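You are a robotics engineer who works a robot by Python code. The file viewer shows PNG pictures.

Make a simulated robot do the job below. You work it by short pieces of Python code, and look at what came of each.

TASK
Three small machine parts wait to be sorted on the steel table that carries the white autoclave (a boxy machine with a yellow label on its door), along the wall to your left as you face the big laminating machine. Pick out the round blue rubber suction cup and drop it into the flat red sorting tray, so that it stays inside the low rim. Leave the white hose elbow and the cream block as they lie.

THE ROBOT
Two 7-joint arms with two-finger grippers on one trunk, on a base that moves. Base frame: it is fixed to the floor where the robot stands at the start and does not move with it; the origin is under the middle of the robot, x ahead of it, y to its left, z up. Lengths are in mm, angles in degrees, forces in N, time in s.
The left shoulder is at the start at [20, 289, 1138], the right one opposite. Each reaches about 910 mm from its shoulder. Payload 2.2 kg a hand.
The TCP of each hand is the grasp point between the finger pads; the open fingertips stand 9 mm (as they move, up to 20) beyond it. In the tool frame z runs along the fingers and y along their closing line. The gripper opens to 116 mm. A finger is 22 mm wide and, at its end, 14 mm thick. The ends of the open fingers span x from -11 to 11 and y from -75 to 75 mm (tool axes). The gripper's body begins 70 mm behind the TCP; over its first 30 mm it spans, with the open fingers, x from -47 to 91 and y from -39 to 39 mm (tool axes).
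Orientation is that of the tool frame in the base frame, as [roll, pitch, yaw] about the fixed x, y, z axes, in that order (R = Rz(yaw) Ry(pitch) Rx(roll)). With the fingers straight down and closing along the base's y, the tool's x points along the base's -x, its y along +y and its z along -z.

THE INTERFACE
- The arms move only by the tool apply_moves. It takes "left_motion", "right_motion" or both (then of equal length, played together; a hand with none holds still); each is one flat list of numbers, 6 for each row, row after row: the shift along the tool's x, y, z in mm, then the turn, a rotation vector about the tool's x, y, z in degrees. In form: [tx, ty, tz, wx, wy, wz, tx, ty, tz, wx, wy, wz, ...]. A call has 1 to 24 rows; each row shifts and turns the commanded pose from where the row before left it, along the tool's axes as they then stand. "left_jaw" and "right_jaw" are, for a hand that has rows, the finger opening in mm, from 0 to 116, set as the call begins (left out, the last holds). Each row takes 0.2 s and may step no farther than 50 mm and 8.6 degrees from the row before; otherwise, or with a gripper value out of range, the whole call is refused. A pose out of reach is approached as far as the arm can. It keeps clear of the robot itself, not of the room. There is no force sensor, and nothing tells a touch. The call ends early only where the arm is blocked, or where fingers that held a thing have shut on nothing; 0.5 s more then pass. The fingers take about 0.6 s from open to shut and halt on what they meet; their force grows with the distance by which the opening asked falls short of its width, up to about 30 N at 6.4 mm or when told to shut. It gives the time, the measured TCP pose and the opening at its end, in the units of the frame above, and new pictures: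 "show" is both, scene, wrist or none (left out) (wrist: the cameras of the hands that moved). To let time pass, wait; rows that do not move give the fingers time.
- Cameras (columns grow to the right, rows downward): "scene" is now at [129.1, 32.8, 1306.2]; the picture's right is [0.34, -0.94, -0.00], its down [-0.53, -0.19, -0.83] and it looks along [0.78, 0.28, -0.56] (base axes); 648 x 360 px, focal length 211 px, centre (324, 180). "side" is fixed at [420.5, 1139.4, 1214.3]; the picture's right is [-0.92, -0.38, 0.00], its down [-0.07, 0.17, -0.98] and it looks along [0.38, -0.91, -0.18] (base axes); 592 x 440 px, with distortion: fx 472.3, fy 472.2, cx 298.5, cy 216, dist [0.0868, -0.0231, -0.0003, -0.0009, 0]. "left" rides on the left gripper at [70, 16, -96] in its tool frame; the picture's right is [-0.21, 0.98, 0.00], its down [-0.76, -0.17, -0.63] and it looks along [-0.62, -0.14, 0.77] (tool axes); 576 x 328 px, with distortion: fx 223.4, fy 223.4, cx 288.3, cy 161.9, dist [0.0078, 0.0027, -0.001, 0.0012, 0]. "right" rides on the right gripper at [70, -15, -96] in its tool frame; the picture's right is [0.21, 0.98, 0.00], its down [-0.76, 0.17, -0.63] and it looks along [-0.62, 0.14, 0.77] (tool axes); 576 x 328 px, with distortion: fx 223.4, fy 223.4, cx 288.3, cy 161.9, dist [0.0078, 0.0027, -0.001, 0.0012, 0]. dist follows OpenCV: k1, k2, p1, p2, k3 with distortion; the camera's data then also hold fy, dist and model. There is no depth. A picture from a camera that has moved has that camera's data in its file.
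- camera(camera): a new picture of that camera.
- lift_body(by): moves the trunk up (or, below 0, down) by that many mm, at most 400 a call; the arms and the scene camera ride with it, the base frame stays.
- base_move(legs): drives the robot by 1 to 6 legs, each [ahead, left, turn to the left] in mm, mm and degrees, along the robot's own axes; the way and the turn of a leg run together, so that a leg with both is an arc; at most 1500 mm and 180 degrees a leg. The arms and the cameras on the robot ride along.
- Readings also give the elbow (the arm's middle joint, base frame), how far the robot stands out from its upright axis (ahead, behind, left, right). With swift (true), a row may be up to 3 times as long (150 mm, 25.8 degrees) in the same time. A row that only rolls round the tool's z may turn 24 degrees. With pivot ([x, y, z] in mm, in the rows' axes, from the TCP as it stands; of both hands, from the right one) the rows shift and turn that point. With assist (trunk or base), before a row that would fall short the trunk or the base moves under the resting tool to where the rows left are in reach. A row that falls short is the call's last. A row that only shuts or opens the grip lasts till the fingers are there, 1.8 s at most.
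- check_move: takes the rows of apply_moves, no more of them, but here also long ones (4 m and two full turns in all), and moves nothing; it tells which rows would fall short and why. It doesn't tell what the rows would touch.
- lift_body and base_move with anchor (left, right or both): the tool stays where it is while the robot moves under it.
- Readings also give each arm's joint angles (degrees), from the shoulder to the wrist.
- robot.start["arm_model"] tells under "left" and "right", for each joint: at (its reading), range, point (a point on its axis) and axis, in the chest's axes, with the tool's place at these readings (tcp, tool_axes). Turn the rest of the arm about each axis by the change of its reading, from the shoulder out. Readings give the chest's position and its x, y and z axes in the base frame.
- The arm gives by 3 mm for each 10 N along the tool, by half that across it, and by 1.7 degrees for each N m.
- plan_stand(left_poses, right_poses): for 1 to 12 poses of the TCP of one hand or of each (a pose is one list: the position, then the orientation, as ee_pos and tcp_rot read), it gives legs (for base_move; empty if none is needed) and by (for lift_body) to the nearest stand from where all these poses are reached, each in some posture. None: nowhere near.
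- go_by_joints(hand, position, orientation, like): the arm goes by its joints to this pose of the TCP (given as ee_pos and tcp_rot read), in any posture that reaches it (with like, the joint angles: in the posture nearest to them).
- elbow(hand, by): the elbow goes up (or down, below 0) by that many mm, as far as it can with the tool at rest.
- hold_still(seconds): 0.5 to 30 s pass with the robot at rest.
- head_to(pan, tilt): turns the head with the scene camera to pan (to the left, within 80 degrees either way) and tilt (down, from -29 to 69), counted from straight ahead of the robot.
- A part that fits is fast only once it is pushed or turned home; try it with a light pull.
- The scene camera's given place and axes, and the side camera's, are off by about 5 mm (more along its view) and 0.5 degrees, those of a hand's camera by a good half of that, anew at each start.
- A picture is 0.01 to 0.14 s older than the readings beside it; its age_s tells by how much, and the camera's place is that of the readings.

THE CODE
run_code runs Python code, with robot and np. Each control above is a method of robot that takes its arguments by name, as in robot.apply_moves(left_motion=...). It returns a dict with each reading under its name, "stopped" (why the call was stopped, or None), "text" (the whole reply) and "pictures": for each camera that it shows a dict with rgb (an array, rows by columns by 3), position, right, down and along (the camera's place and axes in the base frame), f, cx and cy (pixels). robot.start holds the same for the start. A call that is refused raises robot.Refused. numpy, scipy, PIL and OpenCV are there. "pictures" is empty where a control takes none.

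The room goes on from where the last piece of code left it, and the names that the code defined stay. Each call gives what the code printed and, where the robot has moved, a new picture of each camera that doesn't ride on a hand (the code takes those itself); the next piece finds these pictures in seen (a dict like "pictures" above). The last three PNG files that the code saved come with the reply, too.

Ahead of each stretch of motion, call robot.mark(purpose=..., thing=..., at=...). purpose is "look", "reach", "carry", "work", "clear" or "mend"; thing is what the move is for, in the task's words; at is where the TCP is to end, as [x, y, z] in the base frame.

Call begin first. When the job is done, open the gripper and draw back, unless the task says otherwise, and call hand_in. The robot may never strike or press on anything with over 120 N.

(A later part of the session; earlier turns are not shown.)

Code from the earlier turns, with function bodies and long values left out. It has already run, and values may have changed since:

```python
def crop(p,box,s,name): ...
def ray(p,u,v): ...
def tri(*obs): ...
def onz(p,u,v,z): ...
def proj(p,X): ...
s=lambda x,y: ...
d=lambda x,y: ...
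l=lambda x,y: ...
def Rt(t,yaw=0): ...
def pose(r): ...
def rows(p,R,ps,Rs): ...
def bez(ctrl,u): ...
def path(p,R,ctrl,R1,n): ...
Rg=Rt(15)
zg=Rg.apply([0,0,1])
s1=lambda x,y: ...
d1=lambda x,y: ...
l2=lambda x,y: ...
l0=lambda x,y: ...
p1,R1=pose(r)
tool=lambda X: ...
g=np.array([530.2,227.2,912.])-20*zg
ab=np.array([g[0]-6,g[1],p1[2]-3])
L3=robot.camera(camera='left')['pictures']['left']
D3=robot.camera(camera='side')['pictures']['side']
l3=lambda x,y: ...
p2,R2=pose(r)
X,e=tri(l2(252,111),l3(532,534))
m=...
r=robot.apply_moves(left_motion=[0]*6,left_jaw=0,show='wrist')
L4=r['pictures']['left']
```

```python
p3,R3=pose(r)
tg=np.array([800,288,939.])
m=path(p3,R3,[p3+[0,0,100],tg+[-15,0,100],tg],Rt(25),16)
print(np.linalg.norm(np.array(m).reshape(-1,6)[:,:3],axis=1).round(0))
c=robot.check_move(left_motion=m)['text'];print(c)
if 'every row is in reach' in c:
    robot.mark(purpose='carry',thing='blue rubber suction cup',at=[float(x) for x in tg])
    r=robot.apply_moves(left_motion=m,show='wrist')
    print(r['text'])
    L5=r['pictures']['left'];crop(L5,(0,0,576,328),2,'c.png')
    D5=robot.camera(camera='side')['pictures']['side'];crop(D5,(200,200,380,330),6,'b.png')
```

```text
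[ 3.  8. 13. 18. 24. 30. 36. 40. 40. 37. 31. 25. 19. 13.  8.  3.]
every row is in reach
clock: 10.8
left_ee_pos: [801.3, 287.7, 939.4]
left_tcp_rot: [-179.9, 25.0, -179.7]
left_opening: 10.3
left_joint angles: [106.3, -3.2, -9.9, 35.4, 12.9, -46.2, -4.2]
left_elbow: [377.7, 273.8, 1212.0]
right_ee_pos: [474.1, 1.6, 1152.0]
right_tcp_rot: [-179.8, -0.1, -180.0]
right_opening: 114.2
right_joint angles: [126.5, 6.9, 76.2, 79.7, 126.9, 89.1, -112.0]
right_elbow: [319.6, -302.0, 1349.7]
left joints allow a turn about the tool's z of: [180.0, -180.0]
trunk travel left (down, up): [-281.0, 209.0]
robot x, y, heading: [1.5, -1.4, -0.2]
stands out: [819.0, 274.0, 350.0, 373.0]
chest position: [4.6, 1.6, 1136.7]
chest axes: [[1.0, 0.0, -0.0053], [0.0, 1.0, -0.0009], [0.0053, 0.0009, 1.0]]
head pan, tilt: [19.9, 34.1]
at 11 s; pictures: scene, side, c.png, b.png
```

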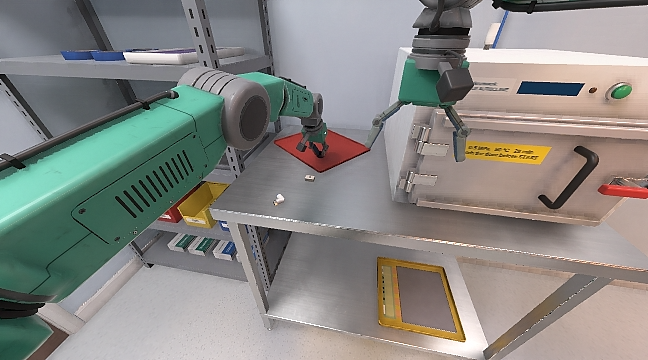

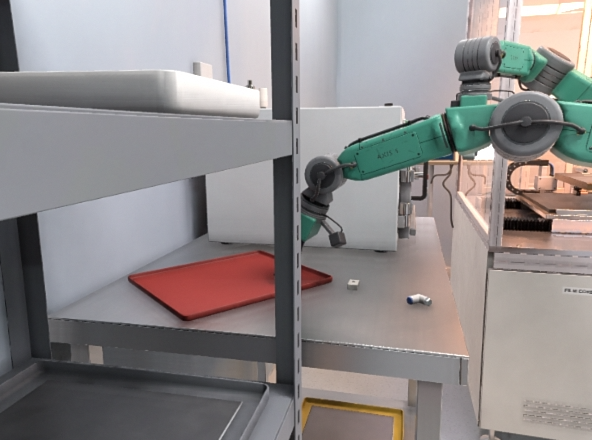

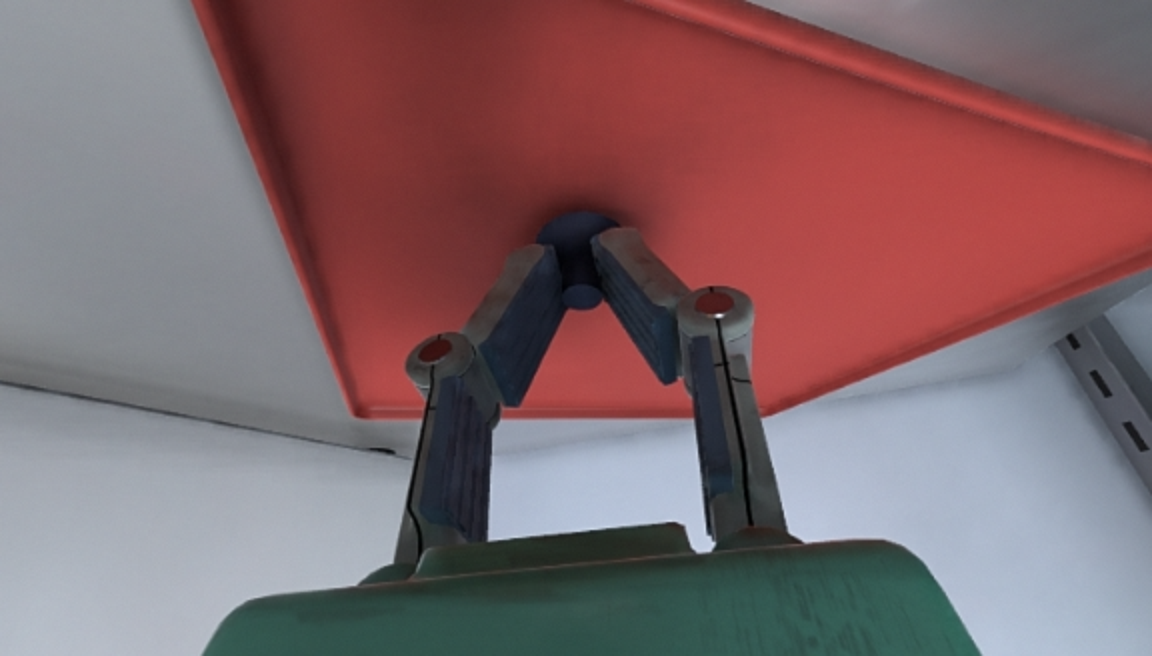

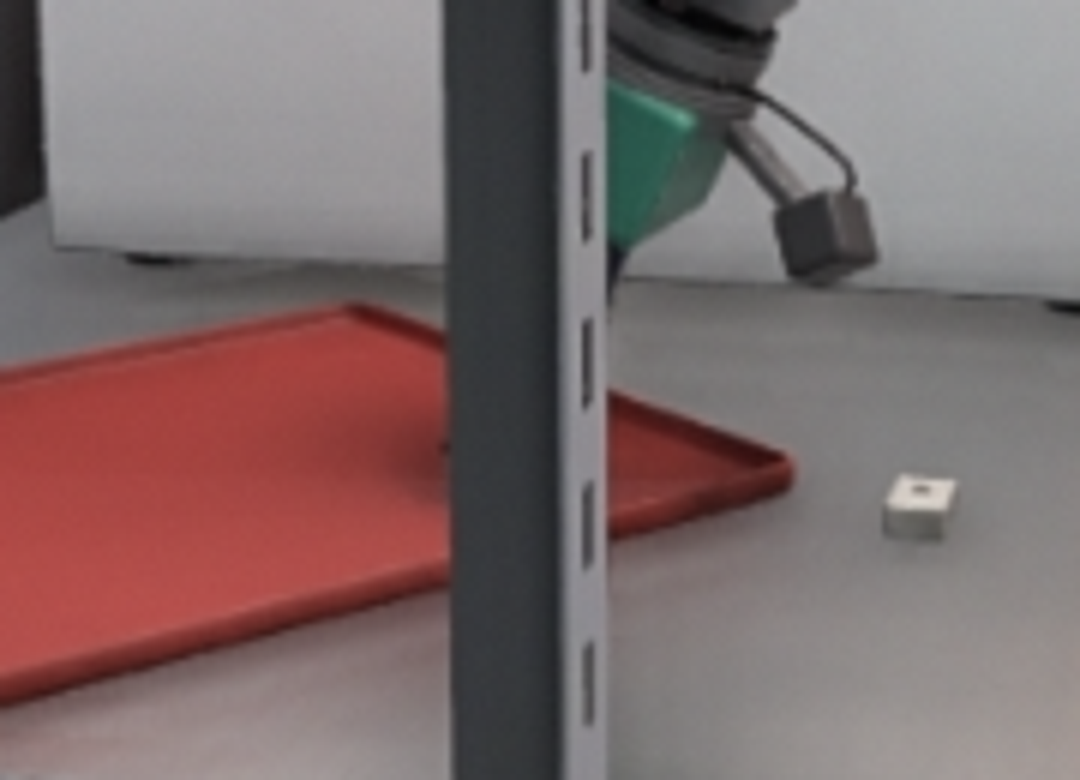

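```python
p4,R4=pose(r)
z4=R4.apply([0,0,1])
end=p4-150*z4+[-40,0,0]
m=[0.]*18+path(p4,R4,[p4-90*z4,end],R4,7)
robot.mark(purpose='clear',thing='blue rubber suction cup',at=[float(x) for x in end])
r=robot.apply_moves(left_motion=m,left_jaw=60,show='wrist')
print(r['left_ee_pos'],r['left_opening'],r['stopped'])
L6=robot.camera(camera='left')['pictures']['left'];crop(L6,(0,0,576,328),2,'c.png')
S6=robot.camera(camera='scene')['pictures']['scene'];crop(S6,(250,110,390,220),8,'a.png')
D6=robot.camera(camera='side')['pictures']['side'];crop(D6,(320,250,460,330),8,'b.png')
```

```text
[694.6, 288.1, 1075.3] 58.5 None
at 15 s; pictures: scene, side, c.png, a.png, b.png
```

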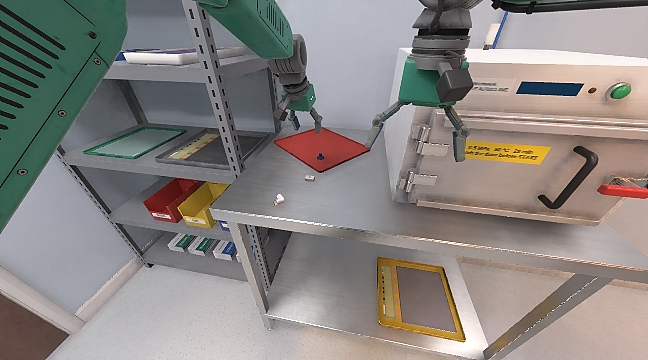

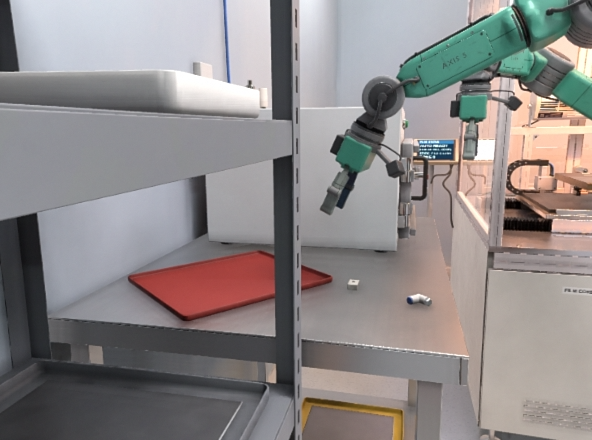

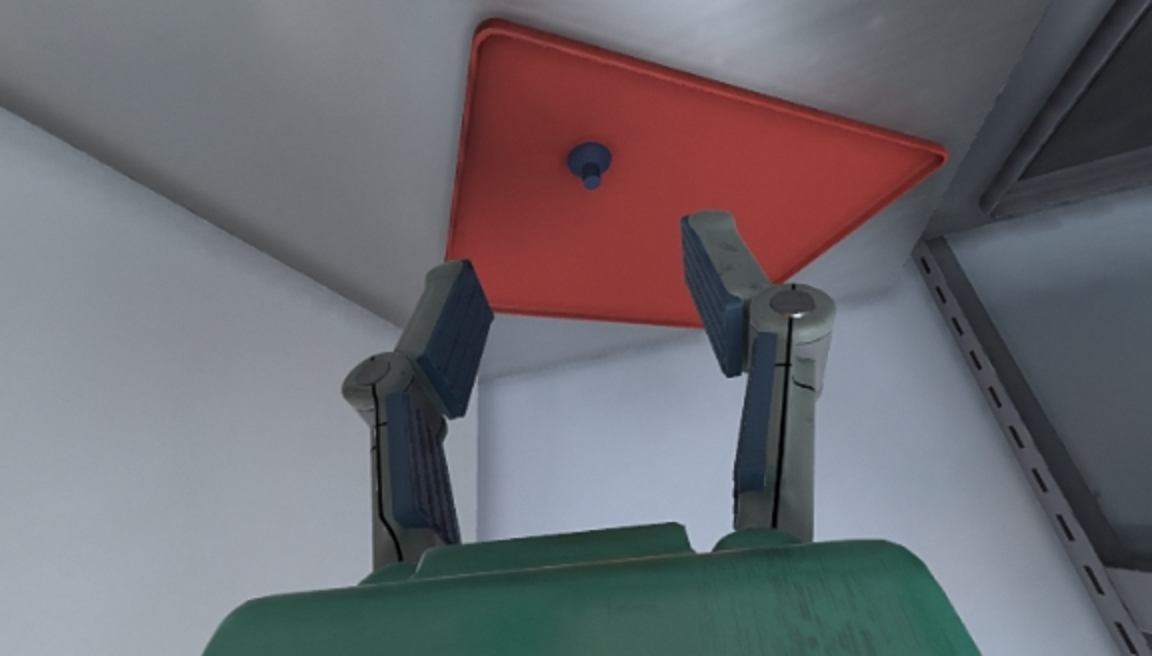

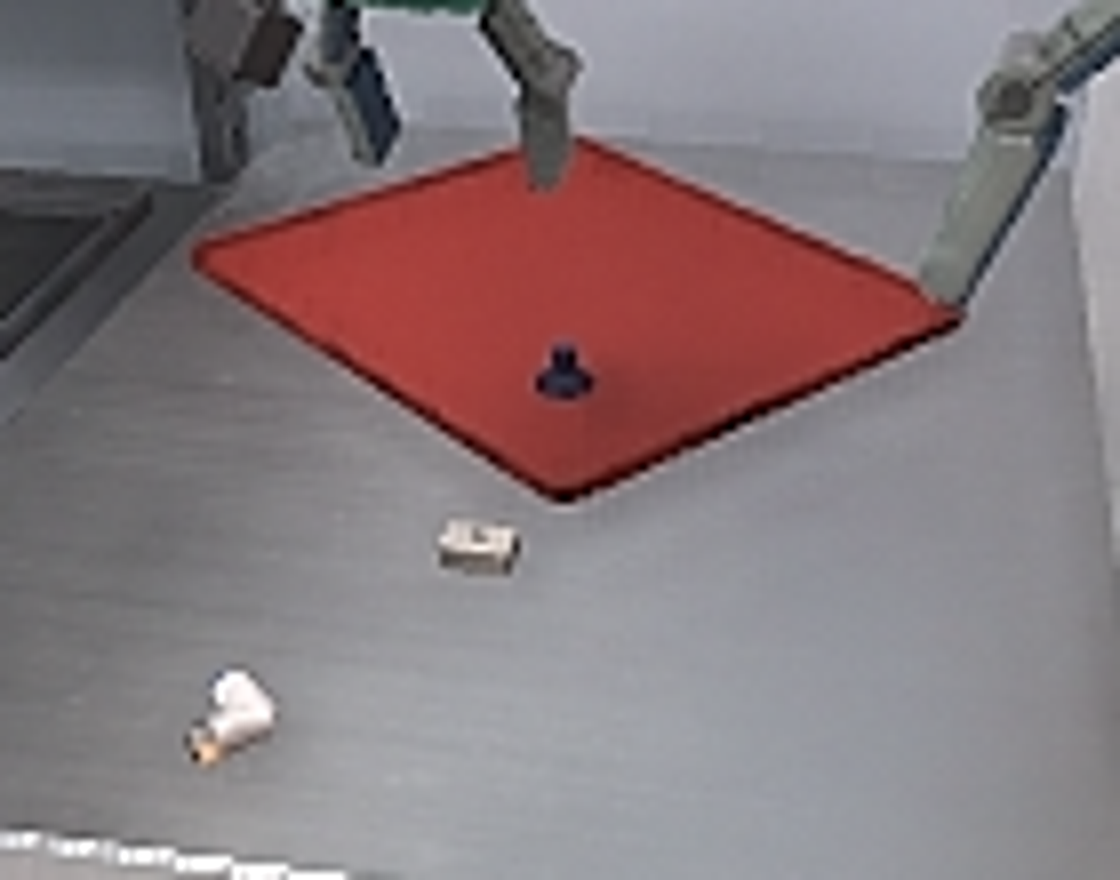

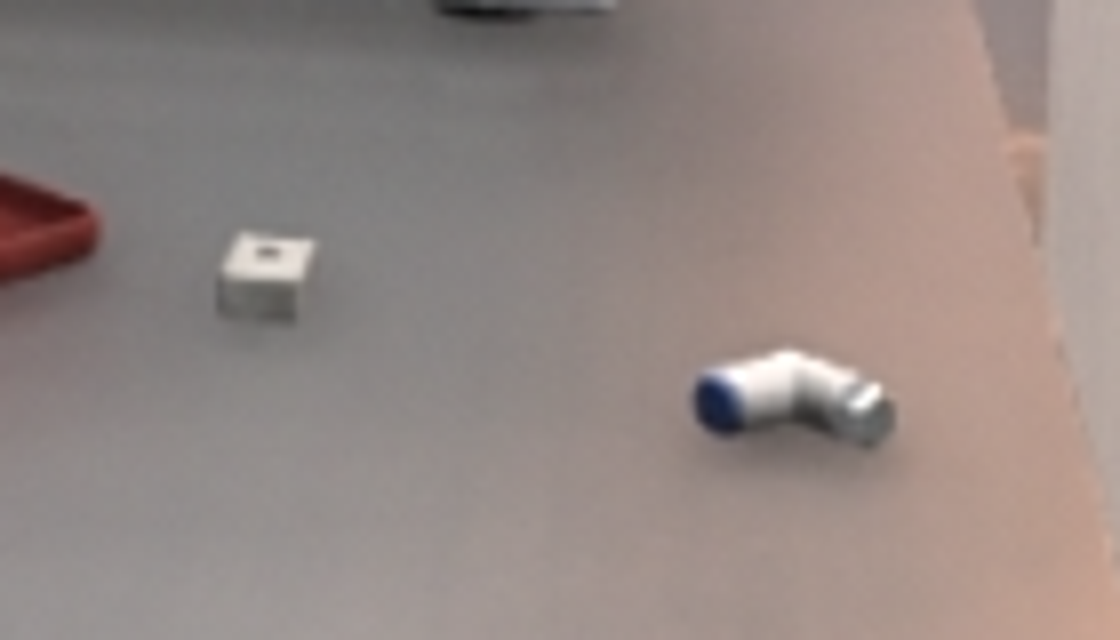

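Request:
hand_in()

```text
Handed in.
```

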